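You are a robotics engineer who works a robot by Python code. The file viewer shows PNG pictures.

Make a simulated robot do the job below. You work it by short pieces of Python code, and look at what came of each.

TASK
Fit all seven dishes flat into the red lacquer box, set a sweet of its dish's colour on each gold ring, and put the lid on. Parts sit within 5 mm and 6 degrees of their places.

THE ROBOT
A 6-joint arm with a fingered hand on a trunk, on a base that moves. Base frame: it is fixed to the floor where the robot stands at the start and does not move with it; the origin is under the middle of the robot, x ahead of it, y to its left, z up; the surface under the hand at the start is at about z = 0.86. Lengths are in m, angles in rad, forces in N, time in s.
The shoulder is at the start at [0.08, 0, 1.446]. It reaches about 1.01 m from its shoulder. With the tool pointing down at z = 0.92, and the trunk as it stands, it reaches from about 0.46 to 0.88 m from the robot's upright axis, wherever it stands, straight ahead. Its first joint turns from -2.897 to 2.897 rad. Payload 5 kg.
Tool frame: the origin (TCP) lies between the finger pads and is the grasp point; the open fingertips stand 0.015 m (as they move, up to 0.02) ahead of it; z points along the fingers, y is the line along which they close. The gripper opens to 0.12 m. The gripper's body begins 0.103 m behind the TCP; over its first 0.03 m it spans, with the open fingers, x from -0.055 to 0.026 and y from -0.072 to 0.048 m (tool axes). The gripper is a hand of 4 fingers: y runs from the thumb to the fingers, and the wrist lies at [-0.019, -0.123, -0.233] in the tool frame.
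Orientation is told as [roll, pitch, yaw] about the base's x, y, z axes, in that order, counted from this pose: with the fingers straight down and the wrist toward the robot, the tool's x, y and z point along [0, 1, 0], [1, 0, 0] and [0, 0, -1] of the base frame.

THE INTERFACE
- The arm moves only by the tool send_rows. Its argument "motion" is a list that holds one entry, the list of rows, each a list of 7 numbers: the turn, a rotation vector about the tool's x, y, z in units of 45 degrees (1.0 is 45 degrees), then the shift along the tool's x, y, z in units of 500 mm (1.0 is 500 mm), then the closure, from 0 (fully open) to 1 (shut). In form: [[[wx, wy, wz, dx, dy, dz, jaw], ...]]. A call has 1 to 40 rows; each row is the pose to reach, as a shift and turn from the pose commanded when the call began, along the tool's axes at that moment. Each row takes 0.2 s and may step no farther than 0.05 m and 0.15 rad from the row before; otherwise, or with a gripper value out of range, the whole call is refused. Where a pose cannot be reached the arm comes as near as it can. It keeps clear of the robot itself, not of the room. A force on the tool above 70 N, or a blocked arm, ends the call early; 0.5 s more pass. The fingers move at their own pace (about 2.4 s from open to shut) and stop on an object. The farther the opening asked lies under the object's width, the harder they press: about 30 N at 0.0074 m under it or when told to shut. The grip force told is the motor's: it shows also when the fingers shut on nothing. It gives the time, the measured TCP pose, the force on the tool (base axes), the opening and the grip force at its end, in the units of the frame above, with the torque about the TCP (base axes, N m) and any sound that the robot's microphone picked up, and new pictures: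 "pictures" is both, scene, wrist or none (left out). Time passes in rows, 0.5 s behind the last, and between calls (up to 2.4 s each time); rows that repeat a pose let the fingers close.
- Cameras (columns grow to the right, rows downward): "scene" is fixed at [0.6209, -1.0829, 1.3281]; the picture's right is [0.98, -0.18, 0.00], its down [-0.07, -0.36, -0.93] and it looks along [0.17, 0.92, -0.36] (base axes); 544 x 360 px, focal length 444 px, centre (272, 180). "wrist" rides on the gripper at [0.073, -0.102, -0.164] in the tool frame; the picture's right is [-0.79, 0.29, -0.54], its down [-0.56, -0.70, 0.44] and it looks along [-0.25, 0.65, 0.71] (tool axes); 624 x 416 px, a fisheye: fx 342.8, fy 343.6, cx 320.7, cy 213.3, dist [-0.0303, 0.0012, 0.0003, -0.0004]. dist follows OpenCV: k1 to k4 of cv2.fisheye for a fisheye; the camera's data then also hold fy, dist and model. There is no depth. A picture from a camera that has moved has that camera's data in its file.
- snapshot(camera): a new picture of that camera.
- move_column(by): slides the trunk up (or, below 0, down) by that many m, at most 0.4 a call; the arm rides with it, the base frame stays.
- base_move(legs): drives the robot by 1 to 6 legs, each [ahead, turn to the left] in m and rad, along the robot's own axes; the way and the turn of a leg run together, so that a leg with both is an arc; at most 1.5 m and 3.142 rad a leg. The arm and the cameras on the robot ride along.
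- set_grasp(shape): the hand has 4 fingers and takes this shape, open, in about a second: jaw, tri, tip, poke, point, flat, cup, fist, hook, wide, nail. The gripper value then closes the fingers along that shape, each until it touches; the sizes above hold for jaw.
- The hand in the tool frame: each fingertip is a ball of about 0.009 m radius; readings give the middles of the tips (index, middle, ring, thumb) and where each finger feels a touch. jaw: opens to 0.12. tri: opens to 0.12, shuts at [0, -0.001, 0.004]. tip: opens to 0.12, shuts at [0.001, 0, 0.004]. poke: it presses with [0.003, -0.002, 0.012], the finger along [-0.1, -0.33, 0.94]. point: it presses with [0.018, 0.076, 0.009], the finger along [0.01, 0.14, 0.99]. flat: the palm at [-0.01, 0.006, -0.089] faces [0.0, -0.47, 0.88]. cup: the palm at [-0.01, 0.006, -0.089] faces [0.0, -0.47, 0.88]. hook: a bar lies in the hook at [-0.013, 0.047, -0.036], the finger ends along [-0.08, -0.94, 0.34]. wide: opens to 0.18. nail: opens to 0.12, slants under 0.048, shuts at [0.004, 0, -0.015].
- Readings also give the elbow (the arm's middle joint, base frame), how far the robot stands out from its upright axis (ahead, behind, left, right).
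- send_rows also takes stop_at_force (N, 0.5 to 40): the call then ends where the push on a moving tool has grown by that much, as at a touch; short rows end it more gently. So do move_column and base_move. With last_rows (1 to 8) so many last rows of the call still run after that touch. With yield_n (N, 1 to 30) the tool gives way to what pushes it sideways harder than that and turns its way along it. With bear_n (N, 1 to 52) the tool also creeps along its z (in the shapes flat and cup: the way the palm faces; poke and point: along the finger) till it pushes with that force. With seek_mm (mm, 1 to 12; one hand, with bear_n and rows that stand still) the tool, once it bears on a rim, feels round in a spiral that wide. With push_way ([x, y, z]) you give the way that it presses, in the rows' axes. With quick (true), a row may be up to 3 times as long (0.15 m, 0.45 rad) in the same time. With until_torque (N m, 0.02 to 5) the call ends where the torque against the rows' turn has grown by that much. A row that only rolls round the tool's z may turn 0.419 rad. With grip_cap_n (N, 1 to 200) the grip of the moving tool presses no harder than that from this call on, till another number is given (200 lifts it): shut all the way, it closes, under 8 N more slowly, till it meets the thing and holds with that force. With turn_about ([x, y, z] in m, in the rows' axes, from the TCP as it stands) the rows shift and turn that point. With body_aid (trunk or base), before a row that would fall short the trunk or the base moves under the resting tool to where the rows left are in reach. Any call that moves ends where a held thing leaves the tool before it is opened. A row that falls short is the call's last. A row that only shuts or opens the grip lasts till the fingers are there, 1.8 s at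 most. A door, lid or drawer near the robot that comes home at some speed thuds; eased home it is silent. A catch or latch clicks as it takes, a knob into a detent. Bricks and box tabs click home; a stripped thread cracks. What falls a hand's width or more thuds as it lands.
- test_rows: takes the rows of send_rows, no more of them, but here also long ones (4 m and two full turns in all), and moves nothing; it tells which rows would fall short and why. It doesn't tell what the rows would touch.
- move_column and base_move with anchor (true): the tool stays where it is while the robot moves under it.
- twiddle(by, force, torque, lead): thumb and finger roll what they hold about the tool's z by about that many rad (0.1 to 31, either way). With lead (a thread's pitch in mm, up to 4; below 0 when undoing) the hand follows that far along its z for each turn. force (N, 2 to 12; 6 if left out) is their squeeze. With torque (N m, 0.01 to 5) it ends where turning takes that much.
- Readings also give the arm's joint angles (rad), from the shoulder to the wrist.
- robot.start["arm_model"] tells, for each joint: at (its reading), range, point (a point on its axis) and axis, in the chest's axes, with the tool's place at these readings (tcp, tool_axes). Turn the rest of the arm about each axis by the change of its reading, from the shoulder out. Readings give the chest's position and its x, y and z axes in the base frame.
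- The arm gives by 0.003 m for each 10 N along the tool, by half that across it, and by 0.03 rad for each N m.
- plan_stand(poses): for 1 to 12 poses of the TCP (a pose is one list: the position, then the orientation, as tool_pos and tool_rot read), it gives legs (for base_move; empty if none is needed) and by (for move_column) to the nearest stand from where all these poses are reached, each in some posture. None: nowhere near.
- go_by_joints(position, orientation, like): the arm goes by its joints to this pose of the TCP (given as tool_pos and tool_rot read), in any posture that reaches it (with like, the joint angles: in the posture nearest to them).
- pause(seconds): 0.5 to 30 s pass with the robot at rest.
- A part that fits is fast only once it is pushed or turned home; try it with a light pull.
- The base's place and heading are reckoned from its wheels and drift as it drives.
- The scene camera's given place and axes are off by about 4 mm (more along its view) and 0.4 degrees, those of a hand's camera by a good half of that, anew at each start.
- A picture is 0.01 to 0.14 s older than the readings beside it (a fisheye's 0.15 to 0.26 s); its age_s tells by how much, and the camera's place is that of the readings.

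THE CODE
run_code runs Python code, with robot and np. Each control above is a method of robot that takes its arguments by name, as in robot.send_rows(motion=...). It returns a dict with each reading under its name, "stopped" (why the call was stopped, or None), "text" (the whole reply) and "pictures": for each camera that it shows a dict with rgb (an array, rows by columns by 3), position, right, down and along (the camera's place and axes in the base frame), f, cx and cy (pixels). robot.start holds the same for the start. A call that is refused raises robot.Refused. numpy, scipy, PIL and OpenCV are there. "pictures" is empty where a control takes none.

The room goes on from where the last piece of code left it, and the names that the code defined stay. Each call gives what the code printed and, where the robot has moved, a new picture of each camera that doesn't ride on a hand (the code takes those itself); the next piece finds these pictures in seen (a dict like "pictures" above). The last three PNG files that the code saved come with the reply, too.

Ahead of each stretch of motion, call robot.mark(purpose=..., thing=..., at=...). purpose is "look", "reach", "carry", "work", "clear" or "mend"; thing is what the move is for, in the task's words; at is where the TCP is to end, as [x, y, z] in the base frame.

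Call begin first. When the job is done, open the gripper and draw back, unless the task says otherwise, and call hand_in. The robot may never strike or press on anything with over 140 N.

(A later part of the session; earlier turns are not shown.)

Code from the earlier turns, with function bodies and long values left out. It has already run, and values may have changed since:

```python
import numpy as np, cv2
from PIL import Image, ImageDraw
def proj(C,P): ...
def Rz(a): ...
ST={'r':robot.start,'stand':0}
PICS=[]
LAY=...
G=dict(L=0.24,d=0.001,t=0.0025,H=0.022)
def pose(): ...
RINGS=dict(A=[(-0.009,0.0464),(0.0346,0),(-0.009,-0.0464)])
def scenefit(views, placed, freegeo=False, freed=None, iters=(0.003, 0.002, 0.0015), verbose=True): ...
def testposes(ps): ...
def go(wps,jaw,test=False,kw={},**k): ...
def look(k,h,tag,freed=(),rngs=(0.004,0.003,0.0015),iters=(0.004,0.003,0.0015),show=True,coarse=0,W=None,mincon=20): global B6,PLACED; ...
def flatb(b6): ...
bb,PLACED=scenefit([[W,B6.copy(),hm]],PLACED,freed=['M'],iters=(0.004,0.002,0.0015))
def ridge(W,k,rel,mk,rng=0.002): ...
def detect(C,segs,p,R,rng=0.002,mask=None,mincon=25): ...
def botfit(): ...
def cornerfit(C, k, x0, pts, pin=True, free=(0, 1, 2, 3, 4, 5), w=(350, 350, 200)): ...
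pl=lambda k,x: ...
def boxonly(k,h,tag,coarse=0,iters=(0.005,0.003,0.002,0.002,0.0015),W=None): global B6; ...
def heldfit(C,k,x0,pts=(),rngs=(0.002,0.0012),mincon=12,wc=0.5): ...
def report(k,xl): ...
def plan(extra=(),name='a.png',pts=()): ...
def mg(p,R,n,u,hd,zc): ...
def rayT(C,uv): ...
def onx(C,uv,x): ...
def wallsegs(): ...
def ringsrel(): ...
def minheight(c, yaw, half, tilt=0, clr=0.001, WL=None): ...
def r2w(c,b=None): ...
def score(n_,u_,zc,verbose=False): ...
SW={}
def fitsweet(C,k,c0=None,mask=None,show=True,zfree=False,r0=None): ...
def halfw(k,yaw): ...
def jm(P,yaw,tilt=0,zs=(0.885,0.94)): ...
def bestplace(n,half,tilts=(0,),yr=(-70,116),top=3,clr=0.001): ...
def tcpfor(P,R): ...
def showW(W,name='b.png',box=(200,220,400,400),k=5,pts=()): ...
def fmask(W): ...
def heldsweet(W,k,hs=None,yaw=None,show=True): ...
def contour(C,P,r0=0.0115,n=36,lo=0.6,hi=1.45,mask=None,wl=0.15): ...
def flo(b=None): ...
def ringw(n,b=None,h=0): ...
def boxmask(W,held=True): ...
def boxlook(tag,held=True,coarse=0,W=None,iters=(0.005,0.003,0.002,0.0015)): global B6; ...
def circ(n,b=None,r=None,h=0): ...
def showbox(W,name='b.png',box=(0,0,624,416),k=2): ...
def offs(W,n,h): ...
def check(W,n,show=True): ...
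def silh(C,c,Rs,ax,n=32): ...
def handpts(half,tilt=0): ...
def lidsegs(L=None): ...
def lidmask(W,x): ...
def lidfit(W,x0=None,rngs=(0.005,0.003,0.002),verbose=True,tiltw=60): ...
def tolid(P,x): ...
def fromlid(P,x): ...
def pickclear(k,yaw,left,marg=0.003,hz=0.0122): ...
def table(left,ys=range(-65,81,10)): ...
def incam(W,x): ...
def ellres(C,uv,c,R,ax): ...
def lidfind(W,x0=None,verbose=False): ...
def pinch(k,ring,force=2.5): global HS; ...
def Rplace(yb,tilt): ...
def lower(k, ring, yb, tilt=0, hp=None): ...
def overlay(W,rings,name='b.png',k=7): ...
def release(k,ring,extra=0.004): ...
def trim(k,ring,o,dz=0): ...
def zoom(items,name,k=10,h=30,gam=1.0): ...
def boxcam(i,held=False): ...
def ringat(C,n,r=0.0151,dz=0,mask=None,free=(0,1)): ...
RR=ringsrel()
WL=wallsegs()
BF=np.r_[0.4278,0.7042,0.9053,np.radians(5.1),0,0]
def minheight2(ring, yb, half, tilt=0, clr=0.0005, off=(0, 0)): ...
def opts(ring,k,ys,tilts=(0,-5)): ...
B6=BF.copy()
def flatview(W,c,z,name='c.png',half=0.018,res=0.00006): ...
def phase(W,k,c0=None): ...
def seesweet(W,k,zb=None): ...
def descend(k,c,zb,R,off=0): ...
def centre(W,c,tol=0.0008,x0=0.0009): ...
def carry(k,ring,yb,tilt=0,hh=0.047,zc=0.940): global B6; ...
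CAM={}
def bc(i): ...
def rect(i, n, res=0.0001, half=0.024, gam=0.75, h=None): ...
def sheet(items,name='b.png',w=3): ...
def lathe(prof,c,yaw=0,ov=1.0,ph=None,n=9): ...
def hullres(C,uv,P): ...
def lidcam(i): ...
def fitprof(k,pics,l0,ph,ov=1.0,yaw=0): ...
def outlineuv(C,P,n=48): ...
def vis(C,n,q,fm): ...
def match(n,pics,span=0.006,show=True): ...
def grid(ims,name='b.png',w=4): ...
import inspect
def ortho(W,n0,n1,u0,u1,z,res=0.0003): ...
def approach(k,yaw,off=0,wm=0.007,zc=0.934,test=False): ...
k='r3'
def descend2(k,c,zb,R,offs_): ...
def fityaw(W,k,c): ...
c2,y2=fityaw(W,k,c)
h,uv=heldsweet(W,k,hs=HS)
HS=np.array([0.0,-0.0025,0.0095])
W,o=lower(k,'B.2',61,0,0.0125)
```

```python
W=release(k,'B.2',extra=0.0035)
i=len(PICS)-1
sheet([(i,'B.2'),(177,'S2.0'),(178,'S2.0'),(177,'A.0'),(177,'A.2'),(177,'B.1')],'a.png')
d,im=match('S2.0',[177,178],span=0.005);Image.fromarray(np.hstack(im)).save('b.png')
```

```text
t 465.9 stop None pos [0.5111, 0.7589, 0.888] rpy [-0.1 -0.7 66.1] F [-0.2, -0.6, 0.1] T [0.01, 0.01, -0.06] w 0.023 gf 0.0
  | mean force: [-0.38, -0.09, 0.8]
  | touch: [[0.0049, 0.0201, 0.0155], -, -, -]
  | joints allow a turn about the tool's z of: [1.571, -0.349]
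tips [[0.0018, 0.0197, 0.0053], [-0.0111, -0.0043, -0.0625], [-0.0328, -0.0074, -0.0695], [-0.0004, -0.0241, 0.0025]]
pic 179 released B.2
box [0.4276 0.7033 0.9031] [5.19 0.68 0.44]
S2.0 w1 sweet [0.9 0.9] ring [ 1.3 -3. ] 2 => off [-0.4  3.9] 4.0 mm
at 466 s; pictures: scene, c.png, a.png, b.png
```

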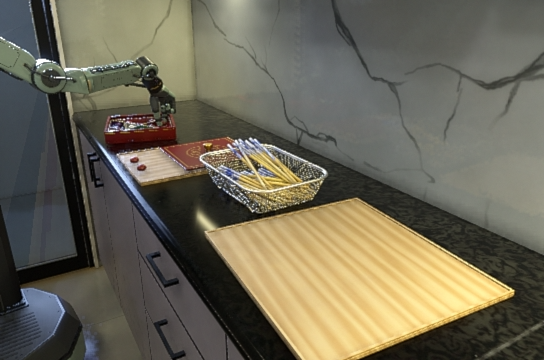

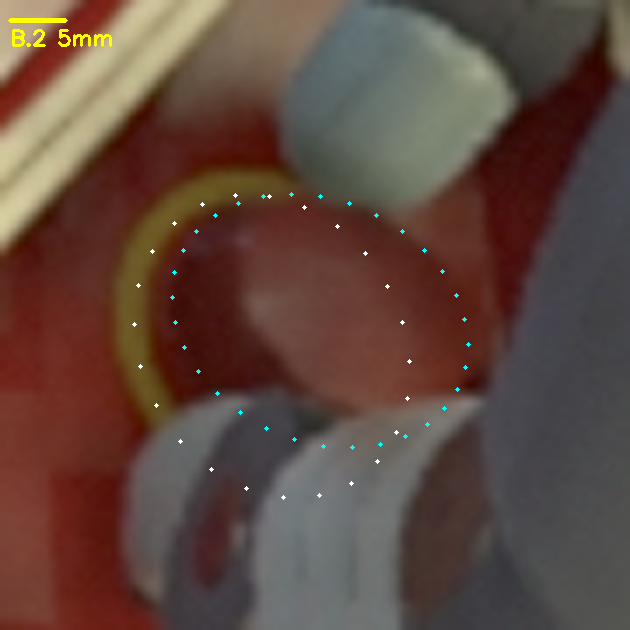

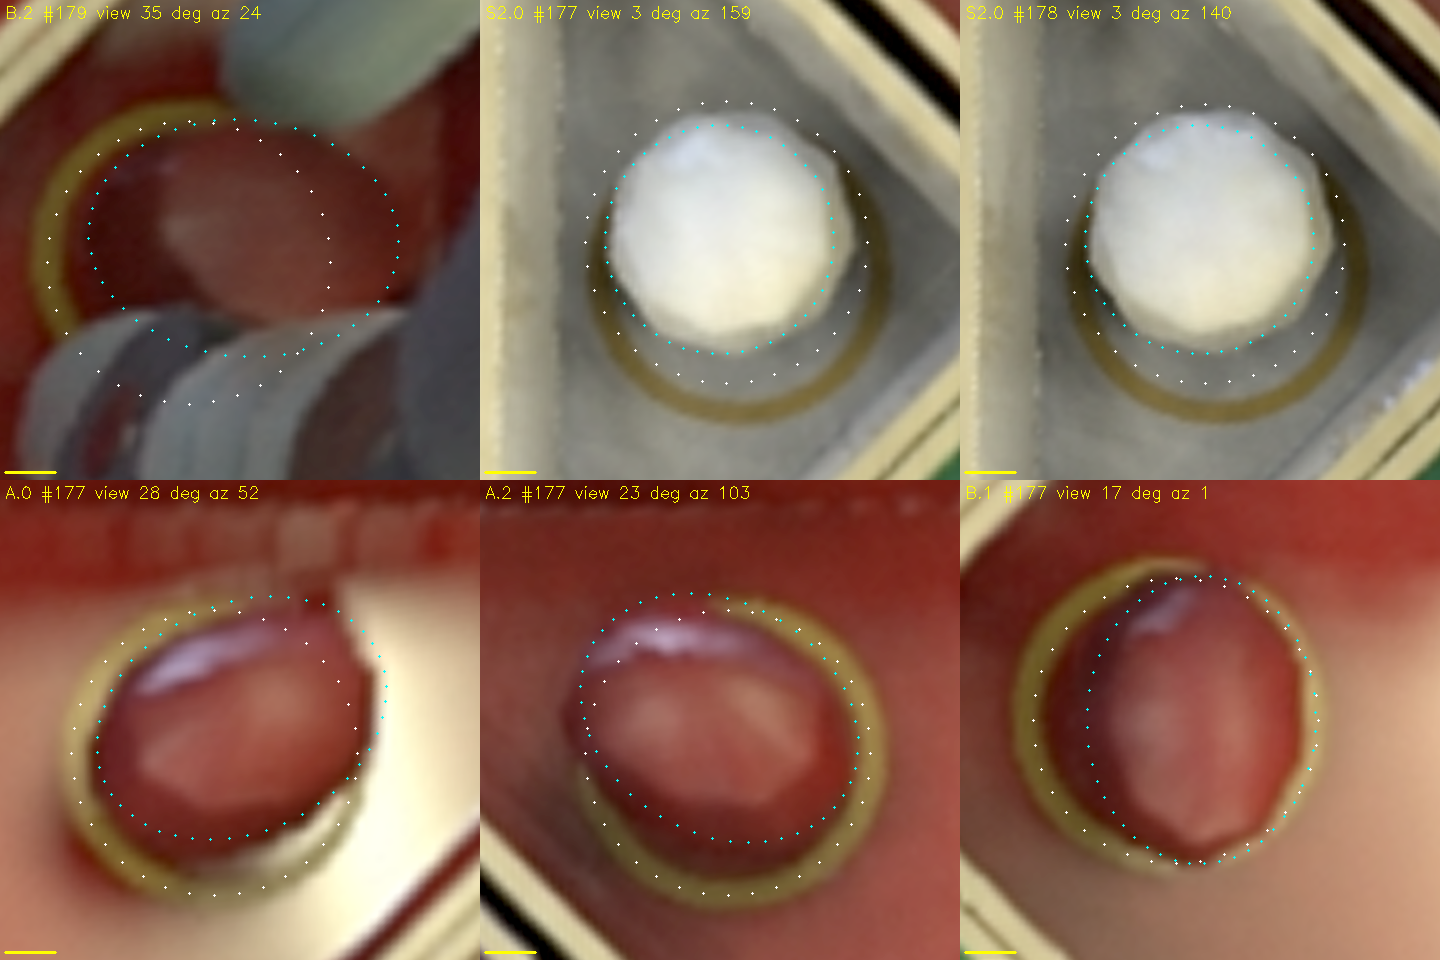

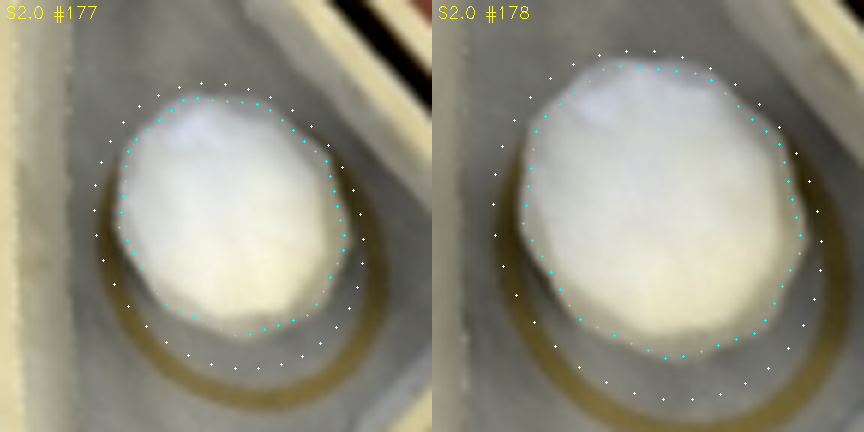

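```python
def refit(ids):
    views=[[PICS[i],B6.copy(),boxmask(PICS[i],True)] for i in ids]
    for v in views: v[1]=scenefit([v],PLACED,freed=[],iters=(0.005,0.003,0.002),verbose=False)[0][0]
    return scenefit(views,PLACED,iters=(0.004,0.003,0.002,0.0015))
bb,pl=refit([177,178,179])
bb0,pl0=refit([148,149,150])
bb1,pl1=refit([168,169])
bb2,pl2=refit([171,172])
print(LAY); print(RINGS); print(G)
def flatbox(i,res=0.00025,z=None,half=0.135):
    C=bc(i);z=G['dz'] if z is None else z;g=np.arange(-half,half,res);X,Y=np.meshgrid(g,-g)
    uv=proj(C,np.stack([X,Y,np.full_like(X,z)],-1).reshape(-1,3)).astype(np.float32).reshape(len(g),len(g),2)
    im=cv2.remap(C['rgb'],uv[...,0],uv[...,1],cv2.INTER_CUBIC);return (255*(im/255.)**0.8).astype(np.uint8)
Image.fromarray(flatbox(177,z=-abs(G['dz']))).save('a.png')
```

```text
box [0.4266 0.7027 0.9048] [ 5.1  -0.23  0.14] {'box': 34, 'A': 85, 'B': 37, 'M': 0, 'P': 26, 'S1': 0, 'S2': 22, 'Q': 3}
box [0.4268 0.7032 0.9055] [ 5.06 -0.31  0.22] {'box': 31, 'A': 85, 'B': 32, 'M': 0, 'P': 24, 'S1': 0, 'S2': 21, 'Q': 3}
box [0.4273 0.7034 0.9053] [ 5.06 -0.33  0.26] {'box': 31, 'A': 86, 'B': 32, 'M': 0, 'P': 25, 'S1': 0, 'S2': 22, 'Q': 3}
  A [ 1.5 80.8] -89.95
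  B [78.6 -0.4] 180.02
  M [-80.7 -80.4] -89.69
  P [-90.4  31.3] 89.81
  S1 [ 59.3 -98.2] -90.47
  S2 [-39.6  -0.8] -90.1
  Q [ -7.  -56.4] 77.12
  mad 0.129 Li 0.2404 dz 0.0135
box [0.4272 0.7037 0.9042] [4.98 0.08 0.1 ] {'box': 37, 'A': 79, 'B': 44, 'M': 0, 'P': 1, 'S1': 6, 'S2': 14, 'Q': 15}
box [0.4284 0.7051 0.9028] [5.2  0.02 0.15] {'box': 39, 'A': 75, 'B': 41, 'M': 0, 'P': 0, 'S1': 3, 'S2': 15, 'Q': 13}
box [0.429  0.7053 0.9047] [ 5.09 -0.07  0.13] {'box': 39, 'A': 71, 'B': 36, 'M': 0, 'P': 0, 'S1': 3, 'S2': 15, 'Q': 13}
  A [ 1.5 80.7] -89.86
  B [80.1 -1.4] 180.3
  M [-80.7 -80.4] -89.69
  P [-91.   31.9] 89.81
  S1 [ 59.5 -98.7] -90.21
  S2 [-40.6   1.5] -90.9
  Q [ -0.8 -58.9] 90.13
  mad 0.071 Li 0.2404 dz 0.0135
box [0.4281 0.7008 0.9043] [ 5.26  0.07 -0.03] {'box': 22, 'A': 28, 'B': 16, 'M': 12, 'P': 39, 'S1': 0, 'S2': 24, 'Q': 16}
box [0.4284 0.702  0.9054] [ 5.14 -0.11  0.11] {'box': 24, 'A': 21, 'B': 11, 'M': 12, 'P': 41, 'S1': 0, 'S2': 18, 'Q': 12}
  A [ 1.6 80.5] -90.1
  B [75.7 -1.2] 183.42
  M [-80.8 -80.4] -90.05
  P [-90.8  31.5] 89.67
  S1 [ 59.3 -98.2] -90.47
  S2 [-40.8   1.6] -91.09
  Q [ -1.5 -59.2] 89.66
  mad 0.108 Li 0.2404 dz 0.0135
box [0.4281 0.7017 0.9054] [ 5.07 -0.13  0.19] {'box': 25, 'A': 25, 'B': 13, 'M': 12, 'P': 41, 'S1': 0, 'S2': 19, 'Q': 11}
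box [0.4282 0.7017 0.9054] [ 5.05 -0.13  0.18] {'box': 25, 'A': 25, 'B': 14, 'M': 12, 'P': 41, 'S1': 0, 'S2': 19, 'Q': 11}
  A [ 0.9 80.4] -90.1
  B [74.8 -0.8] 184.31
  M [-80.9 -80.5] -89.93
  P [-91.2  31.3] 89.85
  S1 [ 59.3 -98.2] -90.47
  S2 [-40.7  -0.1] -89.89
  Q [ -1.4 -59.3] 89.86
  mad 0.087 Li 0.2404 dz 0.0135
{'A': [(0, 0), (2, 2), (0, 4)], 'B': [(0, 4), (2, 2), (4, 4)], 'M': [(2, 0), (4, 0), (4, 2)], 'Q': [(2, 2), (3, 1), (4, 2), (3, 3)], 'S1': [(4, 4), (3, 3), (4, 2)], 'S2': [(2, 2), (1, 1), (3, 1)], 'P': [(0, 0), (2, 0), (3, 1), (1, 1)], 'B0': [(0, 4), (2, 2), (4, 4)]}
{'A': [(np.float64(-0.008412277013291886), np.float64(0.04673130463163093)), (np.float64(0.03567270472837547), 0), (np.float64(-0.008412277013291886), np.float64(-0.04673130463163093))], 'B': None, 'M': [array([-0.015 , -0.0151]), array([0.0155, 0.0154])], 'P': [array([ 0.0252, -0.0003]), array([-0.0253, -0.0003])], 'S1': [(-0.0046, 0)], 'S2': [(0, 0.0046)], 'Q': [(0, 0)]}
{'L': 0.24, 'd': 0.001, 't': 0.0025, 'H': 0.0248, 'rr': np.float64(0.014625080365025682), 'D': np.float64(0.02189921040087015), 'Li': np.float64(0.2404385743200401), 'bt': 0.008, 'bz': 0.906, 'dz': np.float64(0.013452878143588391), 'tap': 0.0013}
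at 466 s; pictures: a.png
```

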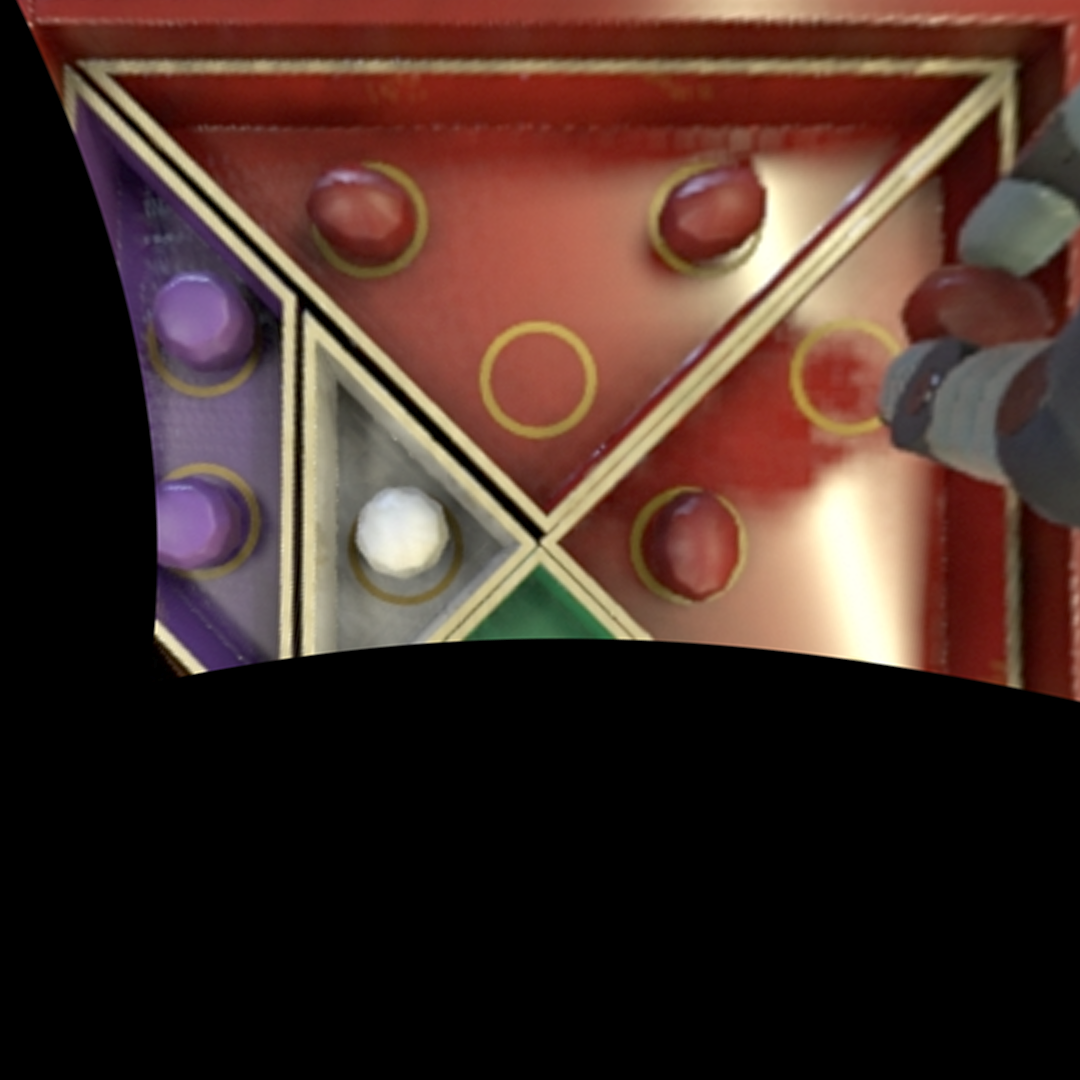

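```python
for d in ['B','S2','P']:
    o_,n_=PLACED[d][1],pl[d][1]
    for n in RR:
        if n.split('.')[0]==d: RR[n]=n_[:2]+Rz(n_[2]-o_[2])[:2,:2]@(RR[n]-o_[:2])
    PLACED[d]=(PLACED[d][0],n_.copy())
CAM.clear()
print({k:np.round(v*1e3,1).tolist() for k,v in RR.items()})
k='r1'
approach(k,-62,0,test=True)
W,c,zb,R=approach(k,-62,0)
c2,y2=fityaw(W,k,c)
print(ST['r']['joint angles'])
```

```text
{'A.0': [48.3, 89.2], 'A.1': [1.6, 45.1], 'A.2': [-45.1, 89.2], 'B.0': [87.1, -47.2], 'B.1': [43.0, -0.4], 'B.2': [87.0, 46.3], 'M.0': [-95.9, -65.4], 'M.1': [-65.2, -95.8], 'P.0': [-90.0, 56.5], 'P.1': [-90.2, 6.0], 'S1.0': [59.4, -93.6], 'S2.0': [-35.0, -0.8], 'Q.0': [-1.0, -58.9]}
25 every row is in reach
t 471.0 stop None pos [0.4403, 0.3078, 0.9091] rpy [  0.2  -1.  -61.9] F [-0.6, -0.6, 0.1] T [-0.03, -0.04, -0.01] w 0.0276 gf 0.0
  | mean force: [-0.15, 0.44, -0.58]
  | joints allow a turn about the tool's z of: [0.175, -2.618]
pic 180 low r1
r1 lid n 128 board z 0.8681 at [0.4418 0.312  0.8751] pred [0.4427 0.3124] n 26 in tool [ 3.4 -4.5 34.5]
yaw 22.1 in tool [ 3.4 -4.5 34.5] 43 mad 0.14
[-1.34, 0.319, 0.0, 1.798, -0.667, -1.854, 1.038]
at 471 s; pictures: scene, a.png
```

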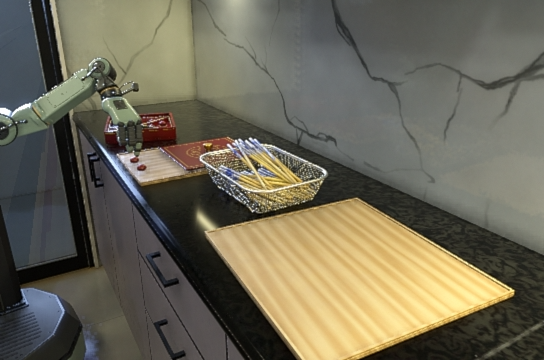

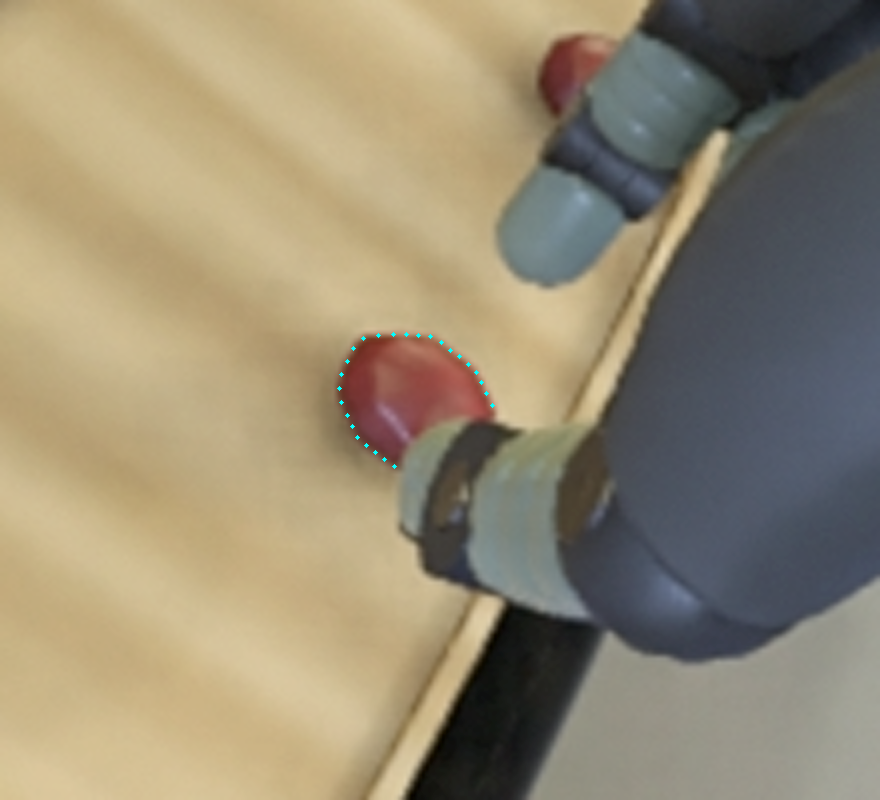

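```python
SW[k]['yaw']=y2
W,c=descend(k,c,zb,R,0);c2,y2=fityaw(W,k,c)
```

```text
t 473.0 stop stopped in row 7: the force on the tool changed by as much as was asked; the commanded pose now lies on the row's line, as far along as the tool got pos [0.4416, 0.3128, 0.8835] rpy [  0.2  -0.9 -61.8] F [0.6, 0.1, 0.7] T [0.03, -0.02, -0.01] w 0.0286 gf 0.2
  | touch: [-, -, -, [0.0046, -0.029, 0.0151]]
  | joints allow a turn about the tool's z of: [0.349, -2.793]
  | stopped in row 7: the force on the tool changed by as much as was asked; the commanded pose now lies on the row's line, as far along as the tool got
pic 181 down r1
r1 lid n 113 board z 0.8682 at [0.4413 0.312  0.8752] pred [0.4422 0.3124] n 29 in tool [0.1 0.4 8.5]
tcp over board 0.0155 [[0.001, 0.0225, 0.0054], [0.0001, -0.0254, 0.0034]]
yaw 23.8 in tool [0.1 0.3 8.5] 49 mad 0.09
at 473 s; pictures: scene, b.png
```

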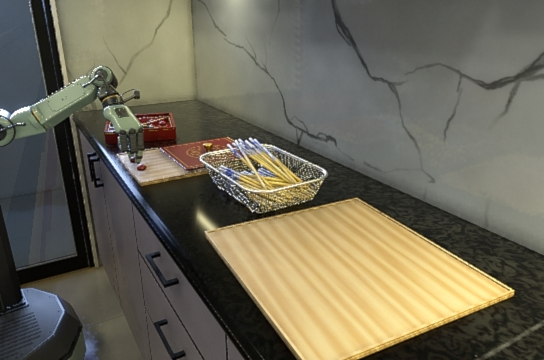

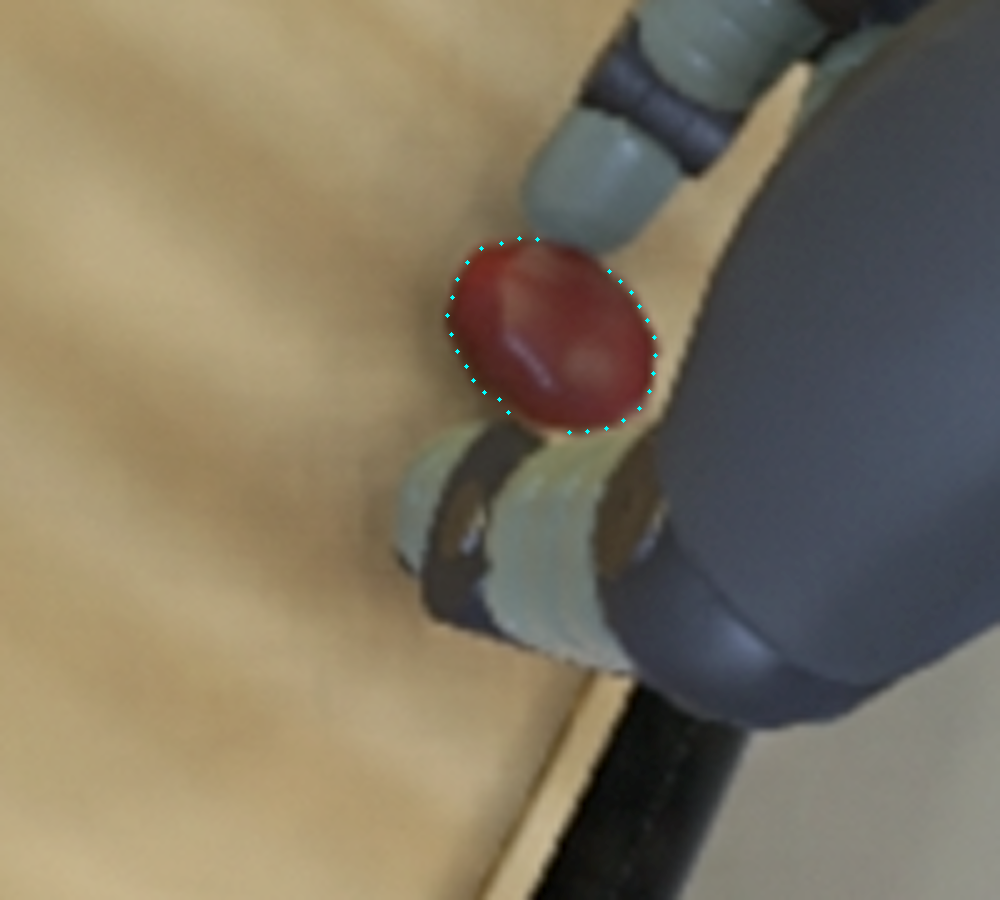

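```python
SW[k]['yaw']=y2
r=pinch(k,'B.0');opts('B.0',k,[-72,-69,-66,-63,-60,-57],tilts=(0,));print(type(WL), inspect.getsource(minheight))
```

```text
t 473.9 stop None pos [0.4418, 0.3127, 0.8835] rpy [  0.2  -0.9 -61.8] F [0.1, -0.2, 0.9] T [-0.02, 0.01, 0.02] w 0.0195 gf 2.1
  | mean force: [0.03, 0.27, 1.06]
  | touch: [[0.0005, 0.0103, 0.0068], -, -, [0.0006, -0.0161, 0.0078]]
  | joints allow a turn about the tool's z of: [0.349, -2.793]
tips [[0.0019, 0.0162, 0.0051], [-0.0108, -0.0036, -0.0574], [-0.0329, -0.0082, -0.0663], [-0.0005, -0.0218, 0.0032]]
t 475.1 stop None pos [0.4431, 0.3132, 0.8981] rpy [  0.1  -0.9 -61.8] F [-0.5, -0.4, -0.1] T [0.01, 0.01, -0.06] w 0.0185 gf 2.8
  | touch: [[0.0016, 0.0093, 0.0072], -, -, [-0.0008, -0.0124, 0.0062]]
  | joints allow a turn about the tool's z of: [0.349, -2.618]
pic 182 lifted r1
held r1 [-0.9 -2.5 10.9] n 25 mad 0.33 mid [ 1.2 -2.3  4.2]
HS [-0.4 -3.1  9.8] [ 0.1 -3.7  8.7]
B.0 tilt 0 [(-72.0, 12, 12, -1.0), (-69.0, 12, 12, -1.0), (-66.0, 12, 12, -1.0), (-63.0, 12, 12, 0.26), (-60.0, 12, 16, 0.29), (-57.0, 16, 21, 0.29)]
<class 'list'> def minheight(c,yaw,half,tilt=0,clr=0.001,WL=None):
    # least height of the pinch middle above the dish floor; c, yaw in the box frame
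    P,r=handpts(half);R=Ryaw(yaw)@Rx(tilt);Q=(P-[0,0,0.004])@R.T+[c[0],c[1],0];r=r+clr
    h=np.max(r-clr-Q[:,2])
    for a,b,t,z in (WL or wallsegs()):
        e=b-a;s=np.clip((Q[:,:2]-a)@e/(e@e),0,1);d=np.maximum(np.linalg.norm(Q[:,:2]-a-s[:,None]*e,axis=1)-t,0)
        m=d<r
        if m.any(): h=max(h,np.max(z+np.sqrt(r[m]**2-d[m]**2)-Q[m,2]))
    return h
at 475 s; pictures: scene, b.png
```

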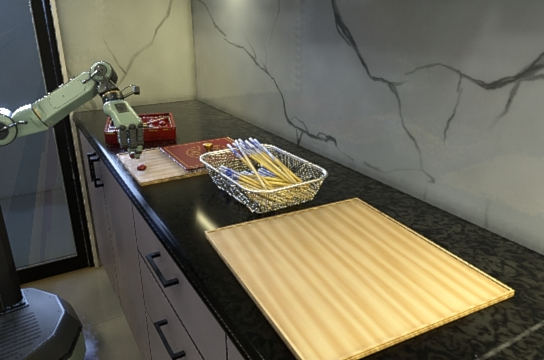

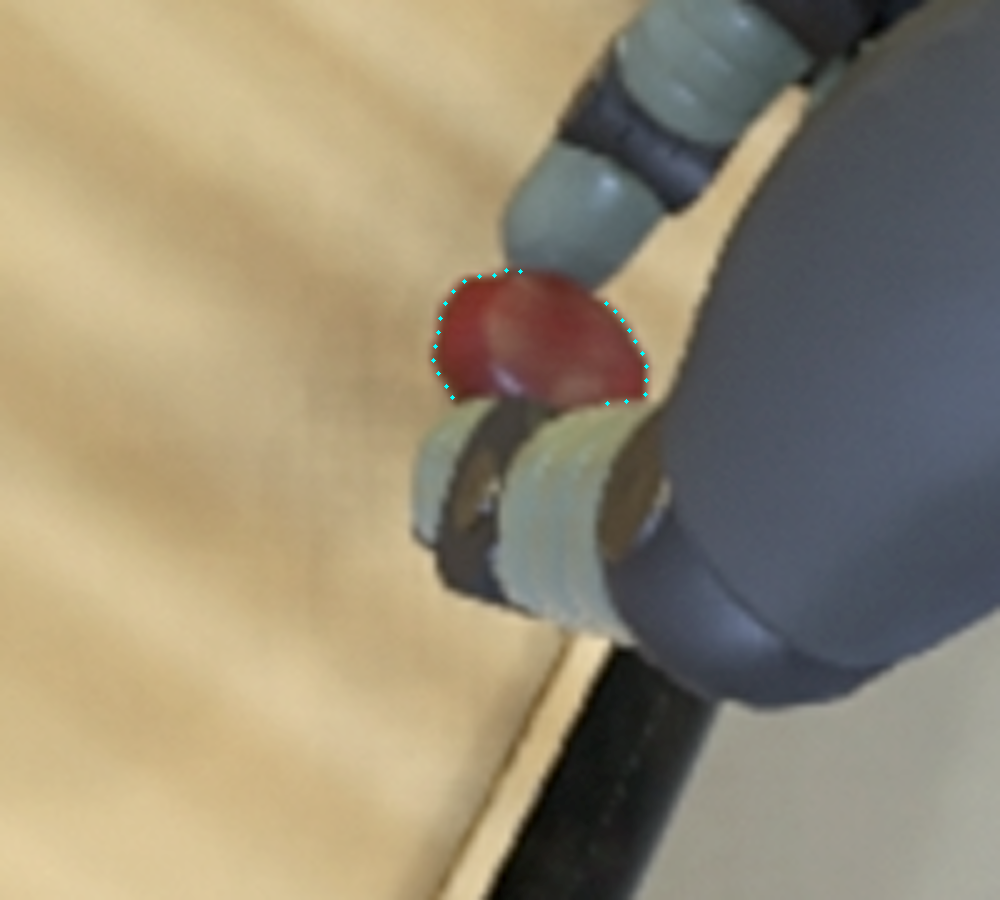

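```python
WL=wallsegs();HS=np.array([-0.0002,-0.0027,0.0097])
hw=0.011+0.009
for clr in (0.0005,0.002,0.003):
    print(clr,[(y,round(1e3*minheight2('B.0',y,hw-0.001,0,clr)),round(1e3*minheight2('B.0',y,hw+0.002,0,clr))) for y in range(-78,-55,2)])
B6=BF.copy()
for yb in (-66,-69):
    Rp=Rplace(yb,0);hv=ringw('B.0',BF,0.047)-Rp@HS;p,R=pose()
    go([(np.r_[p[:2],0.94],R),(np.r_[hv[:2],0.942],Rp),(hv-[0,0,0.04],Rp)],1.0,test=True)
```

```text
0.0005 [(-78, 12, 16), (-76, 12, 12), (-74, 12, 12), (-72, 12, 12), (-70, 12, 12), (-68, 12, 12), (-66, 12, 12), (-64, 12, 12), (-62, 12, 13), (-60, 12, 17), (-58, 14, 19), (-56, 17, 21)]
0.002 [(-78, 16, 20), (-76, 12, 18), (-74, 12, 13), (-72, 12, 12), (-70, 12, 12), (-68, 12, 12), (-66, 12, 12), (-64, 12, 15), (-62, 14, 18), (-60, 17, 20), (-58, 19, 22), (-56, 21, 26)]
0.003 [(-78, 19, 22), (-76, 16, 20), (-74, 12, 18), (-72, 12, 13), (-70, 12, 12), (-68, 12, 12), (-66, 12, 15), (-64, 14, 19), (-62, 18, 20), (-60, 20, 23), (-58, 22, 26), (-56, 24, 28)]
13 would fall short: row 12, 13 (row 12: the arm is stretched; short by 0.005 m and 0.0 rad; the last pose is in reach with the trunk moved by -0.05 m; with body_aid the robot looks for a place from which the rows are in reach)
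13 would fall short: row 12, 13 (row 12: the arm is stretched; short by 0.02 m and 0.0 rad; the last pose is in reach with the trunk moved by -0.05 m; with body_aid the robot looks for a place from which the rows are in reach)
at 475 s; pictures: scene
```

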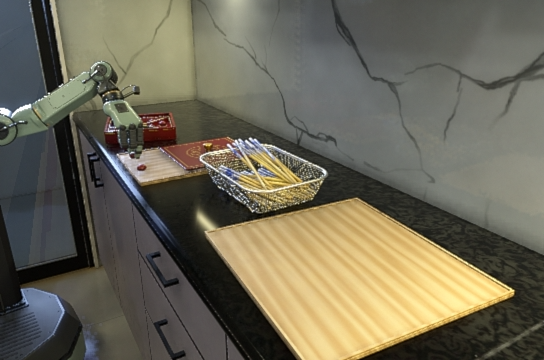

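```python
for yb in (-62,-63,-64,-65):
    Rp=Rplace(yb,0);hv=ringw('B.0',BF,0.047)-Rp@HS;p,R=pose()
    go([(np.r_[p[:2],0.94],R),(np.r_[hv[:2],0.942],Rp),(hv-[0,0,0.041],Rp)],1.0,test=True)
W=carry(k,'B.0',-63,0)
h,uv=heldsweet(W,k,hs=HS);showW(W,pts=uv);print(ST['r']['joint angles'])
```

```text
13 every row is in reach
13 every row is in reach
13 would fall short: row 13 (row 13: the arm is stretched; short by 0.004 m and 0.0 rad; the last pose is in reach with the trunk moved by -0.05 m; with body_aid the robot looks for a place from which the rows are in reach)
13 would fall short: row 13 (row 13: the arm is stretched; short by 0.009 m and 0.0 rad; the last pose is in reach with the trunk moved by -0.05 m; with body_aid the robot looks for a place from which the rows are in reach)
t 478.6 stop None pos [0.5214, 0.6637, 0.9261] rpy [ -0.1  -0.4 -58.1] F [0.3, -1.1, 0.4] T [-0.01, 0.0, -0.02] w 0.0185 gf 2.8
  | mean force: [-0.05, -0.45, -0.21]
  | touch: [[0.0021, 0.0092, 0.0066], -, -, [-0.0009, -0.0133, 0.0059]]
  | joints allow a turn about the tool's z of: [0.0, -2.793]
pic 183 over B.0
box [0.43   0.7053 0.9051] [ 5.19  0.11 -0.06]
held r1 [-1.6 -2.4 11.5] n 20 mad 0.51 mid [ 1.2 -2.3  4.2]
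[-1.812, 1.021, 0.0, 0.567, -0.648, -1.677, 1.682]
at 479 s; pictures: scene, a.png, b.png
```

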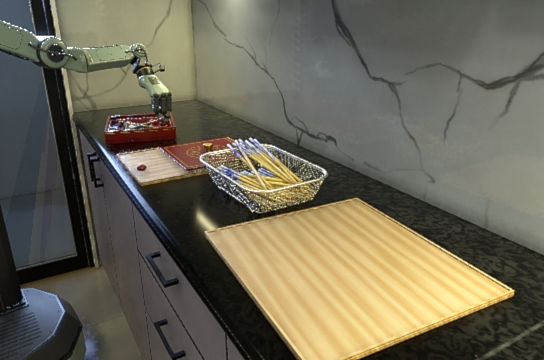

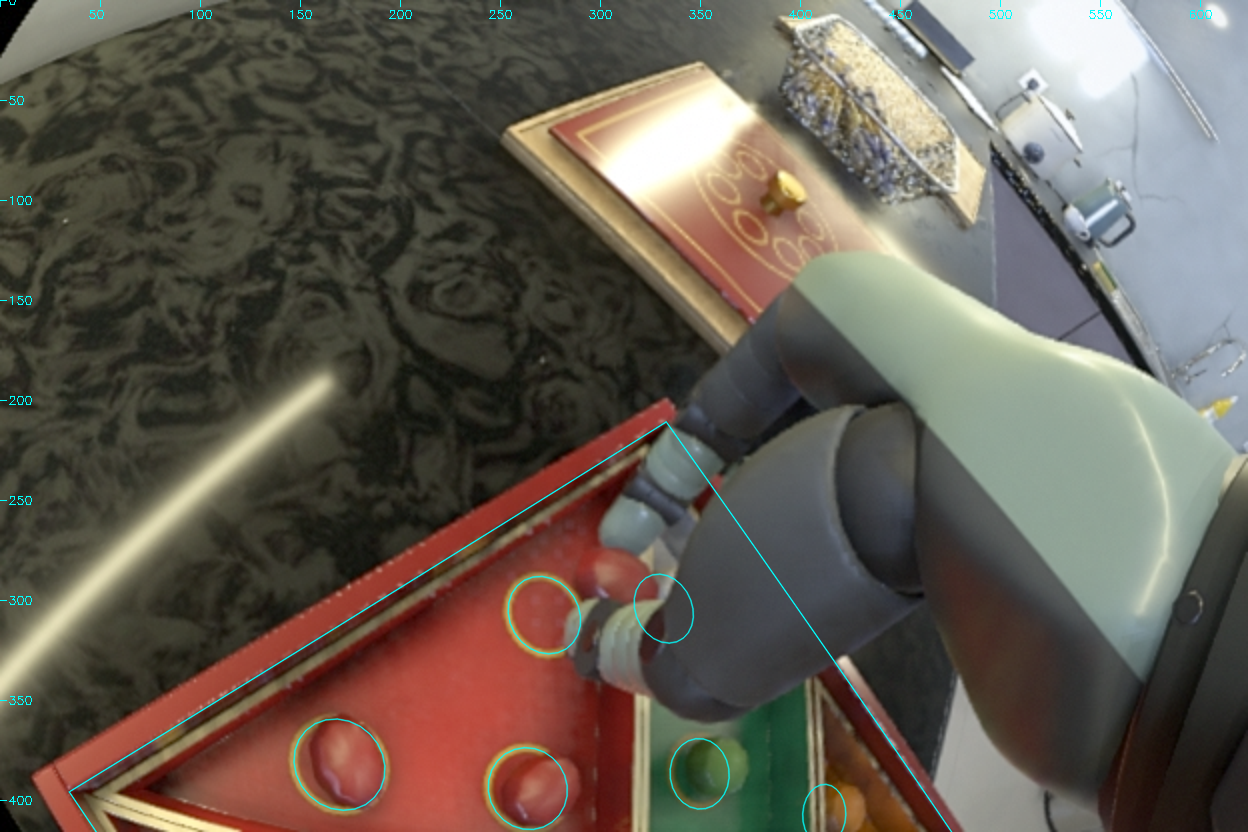

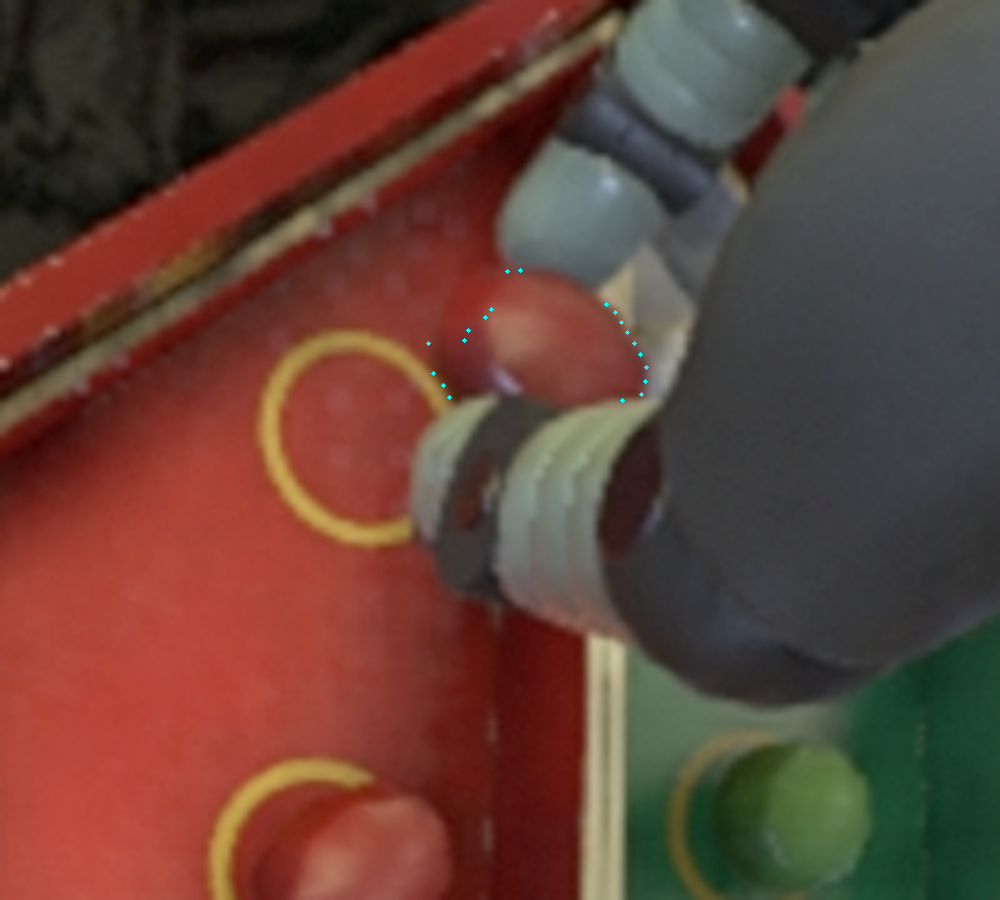

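```python
for yb in (-63,-62.5,-62,-61.5,-61):
    try:
        W,o=lower(k,'B.0',yb,0,0.0150);print('yb',yb);break
    except RuntimeError as e: print(yb,str(e)[:80])
print(ST['r']['joint angles'])
```

```text
t 481.0 stop None pos [0.5212, 0.6633, 0.8896] rpy [  0.1  -1.  -57.8] F [0.0, 0.0, -0.9] T [0.01, -0.01, -0.01] w 0.0185 gf 2.4
  | touch: [[0.0021, 0.0085, 0.0071], -, -, [-0.0009, -0.0128, 0.0061]]
  | joints allow a turn about the tool's z of: [0.0, -2.793]
pic 184 down B.0
box [0.4299 0.7055 0.9049] [5.15 0.14 0.06]
offset [-1.  -0.5 10.2] drop 3.2
yb -63
[-1.815, 1.098, 0.0, 0.297, -0.654, -1.522, 1.798]
at 481 s; pictures: scene, b.png
```

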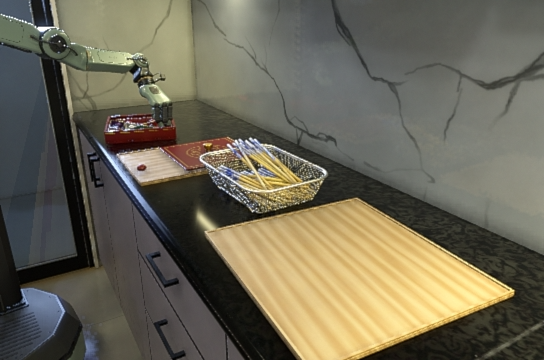

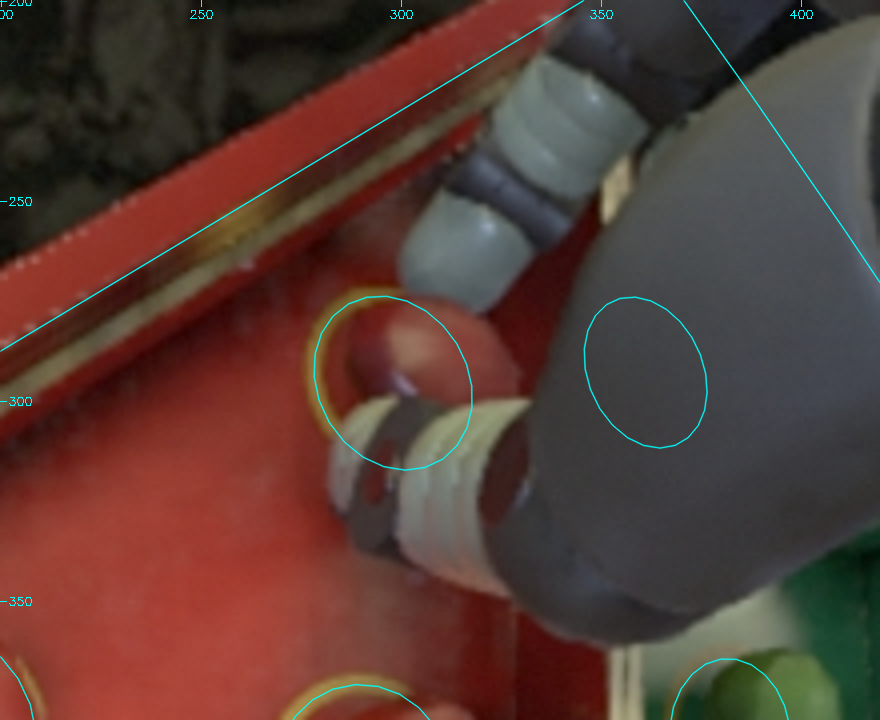

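```python
W=release(k,'B.0',extra=0.0035)
i=len(PICS)-1
sheet([(i,'B.0'),(183,'B.2'),(183,'B.1'),(183,'Q.0')],'a.png',w=4)
```

```text
t 482.6 stop None pos [0.5212, 0.6632, 0.8896] rpy [  0.1  -1.  -57.8] F [-0.1, -0.5, 0.6] T [-0.04, 0.01, 0.0] w 0.0252 gf 0.2
  | mean force: [0.06, -0.23, -0.13]
  | joints allow a turn about the tool's z of: [0.0, -2.793]
tips [[0.0014, 0.0221, 0.0048], [-0.0111, -0.0042, -0.0567], [-0.0319, -0.0077, -0.0658], [0.0011, -0.0228, 0.0028]]
pic 185 released B.0
box [0.4297 0.7054 0.9053] [5.15 0.12 0.1 ]
at 483 s; pictures: scene, c.png, a.png
```

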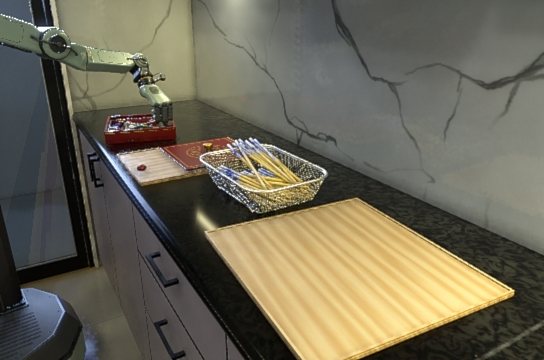

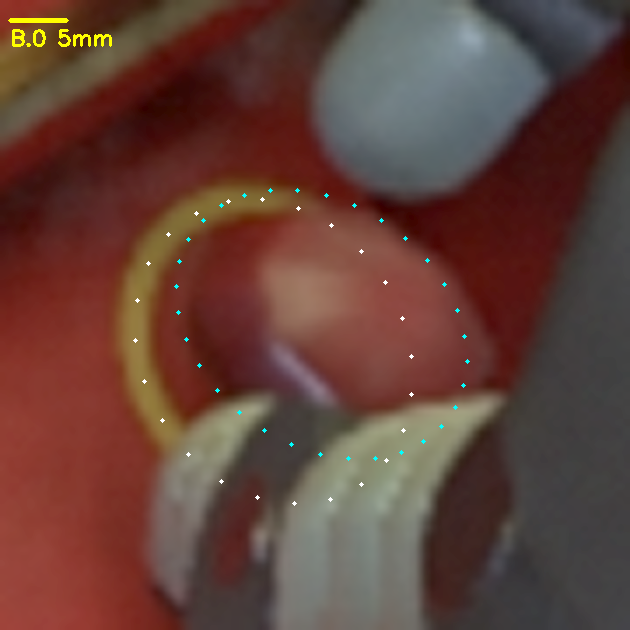

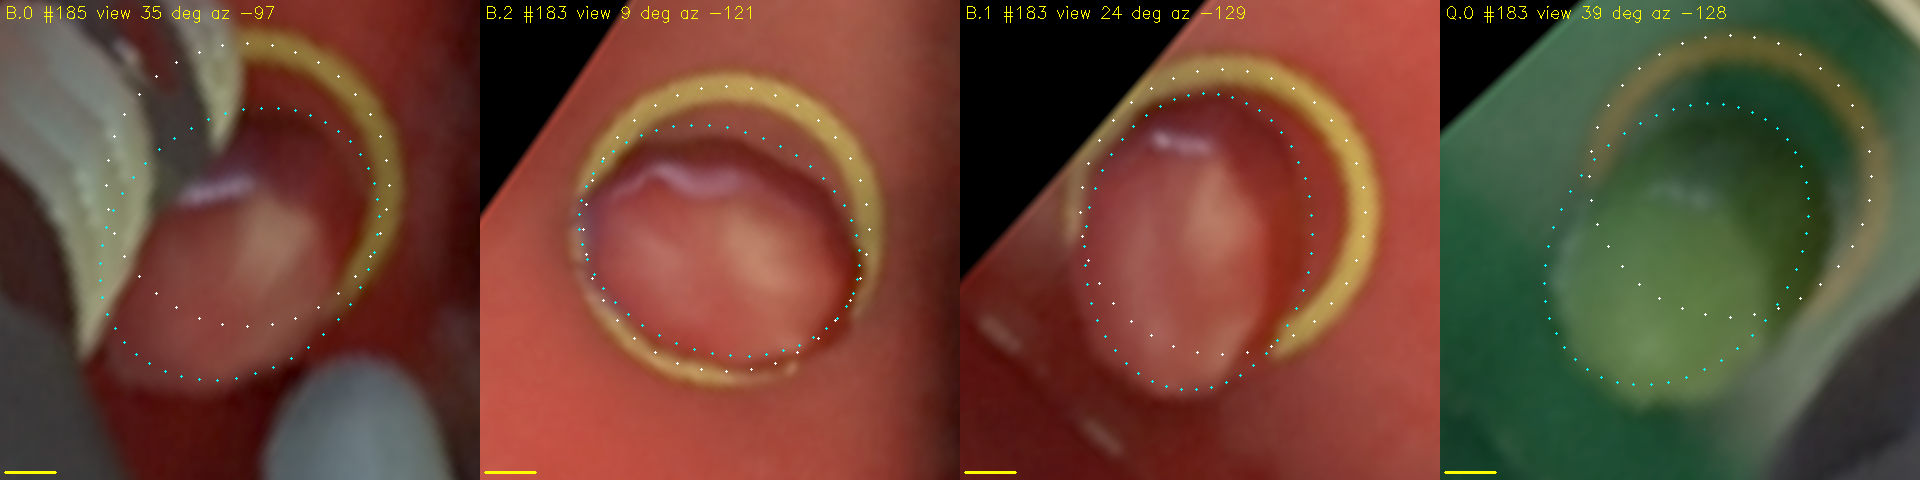

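```python
k='r2'
W,c,zb,R=approach(k,-66,0)
c2,y2=fityaw(W,k,c);SW[k]['yaw']=y2
print(ST['r']['joint angles'])
```

```text
t 486.6 stop None pos [0.4696, 0.2312, 0.9128] rpy [  0.3  -0.9 -65.9] F [-0.3, 0.5, -0.1] T [-0.01, -0.03, 0.0] w 0.0273 gf 0.0
  | mean force: [0.31, -0.12, -0.13]
  | joints allow a turn about the tool's z of: [0.349, -2.618]
pic 186 low r2
r2 lid n 88 board z 0.8681 at [0.4701 0.2316 0.8751] pred [0.4714 0.2317] n 25 in tool [ 0.9 -1.7 37.1]
yaw 23.7 in tool [ 1.  -1.6 37.1] 42 mad 0.14
[-1.185, 0.377, 0.0, 1.721, -0.634, -1.789, 0.995]
at 487 s; pictures: scene, a.png
```

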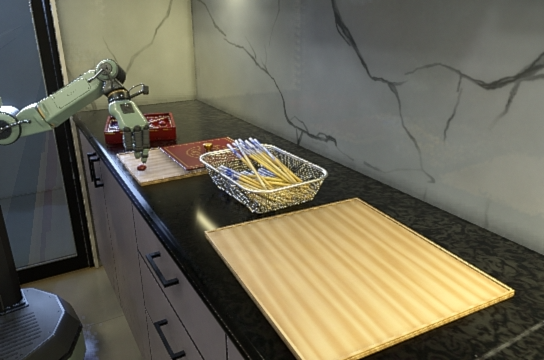

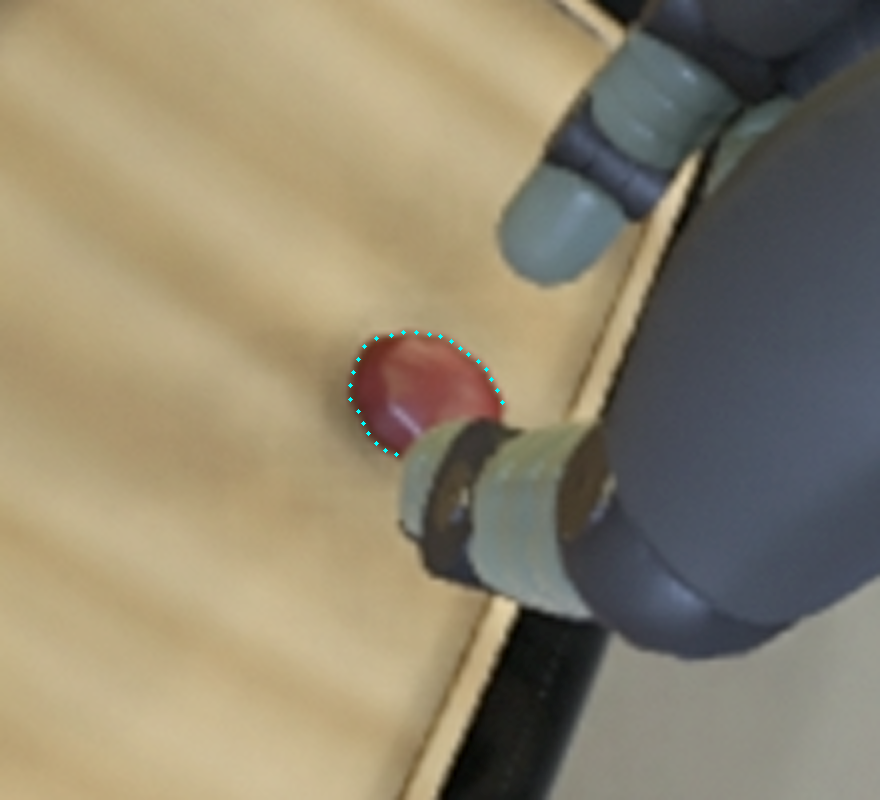

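```python
W,c=descend(k,c-R[:,0]*0.0005,zb,R,0.0007);c2,y2=fityaw(W,k,c)
```

```text
t 488.7 stop stopped in row 8: the force on the tool changed by as much as was asked; the commanded pose now lies on the row's line, as far along as the tool got pos [0.4682, 0.2295, 0.8839] rpy [ -0.1  -0.6 -65.9] F [0.1, -0.3, 1.5] T [0.01, 0.0, 0.0] w 0.028 gf 0.1
  | touch: [[0.0049, 0.0247, 0.0161], -, -, [0.0053, -0.0293, 0.0153]]
  | joints allow a turn about the tool's z of: [0.524, -2.793]
  | stopped in row 8: the force on the tool changed by as much as was asked; the commanded pose now lies on the row's line, as far along as the tool got
pic 187 down r2
r2 lid n 73 board z 0.8681 at [0.4696 0.2313 0.8751] pred [0.4707 0.2317] n 30 in tool [ 2.5 -2.1  8.6]
tcp over board 0.0156 [[0.0011, 0.0224, 0.0045], [0.0002, -0.0251, 0.0028]]
yaw 24.7 in tool [ 2.5 -2.1  8.6] 49 mad 0.19
at 489 s; pictures: scene, b.png
```

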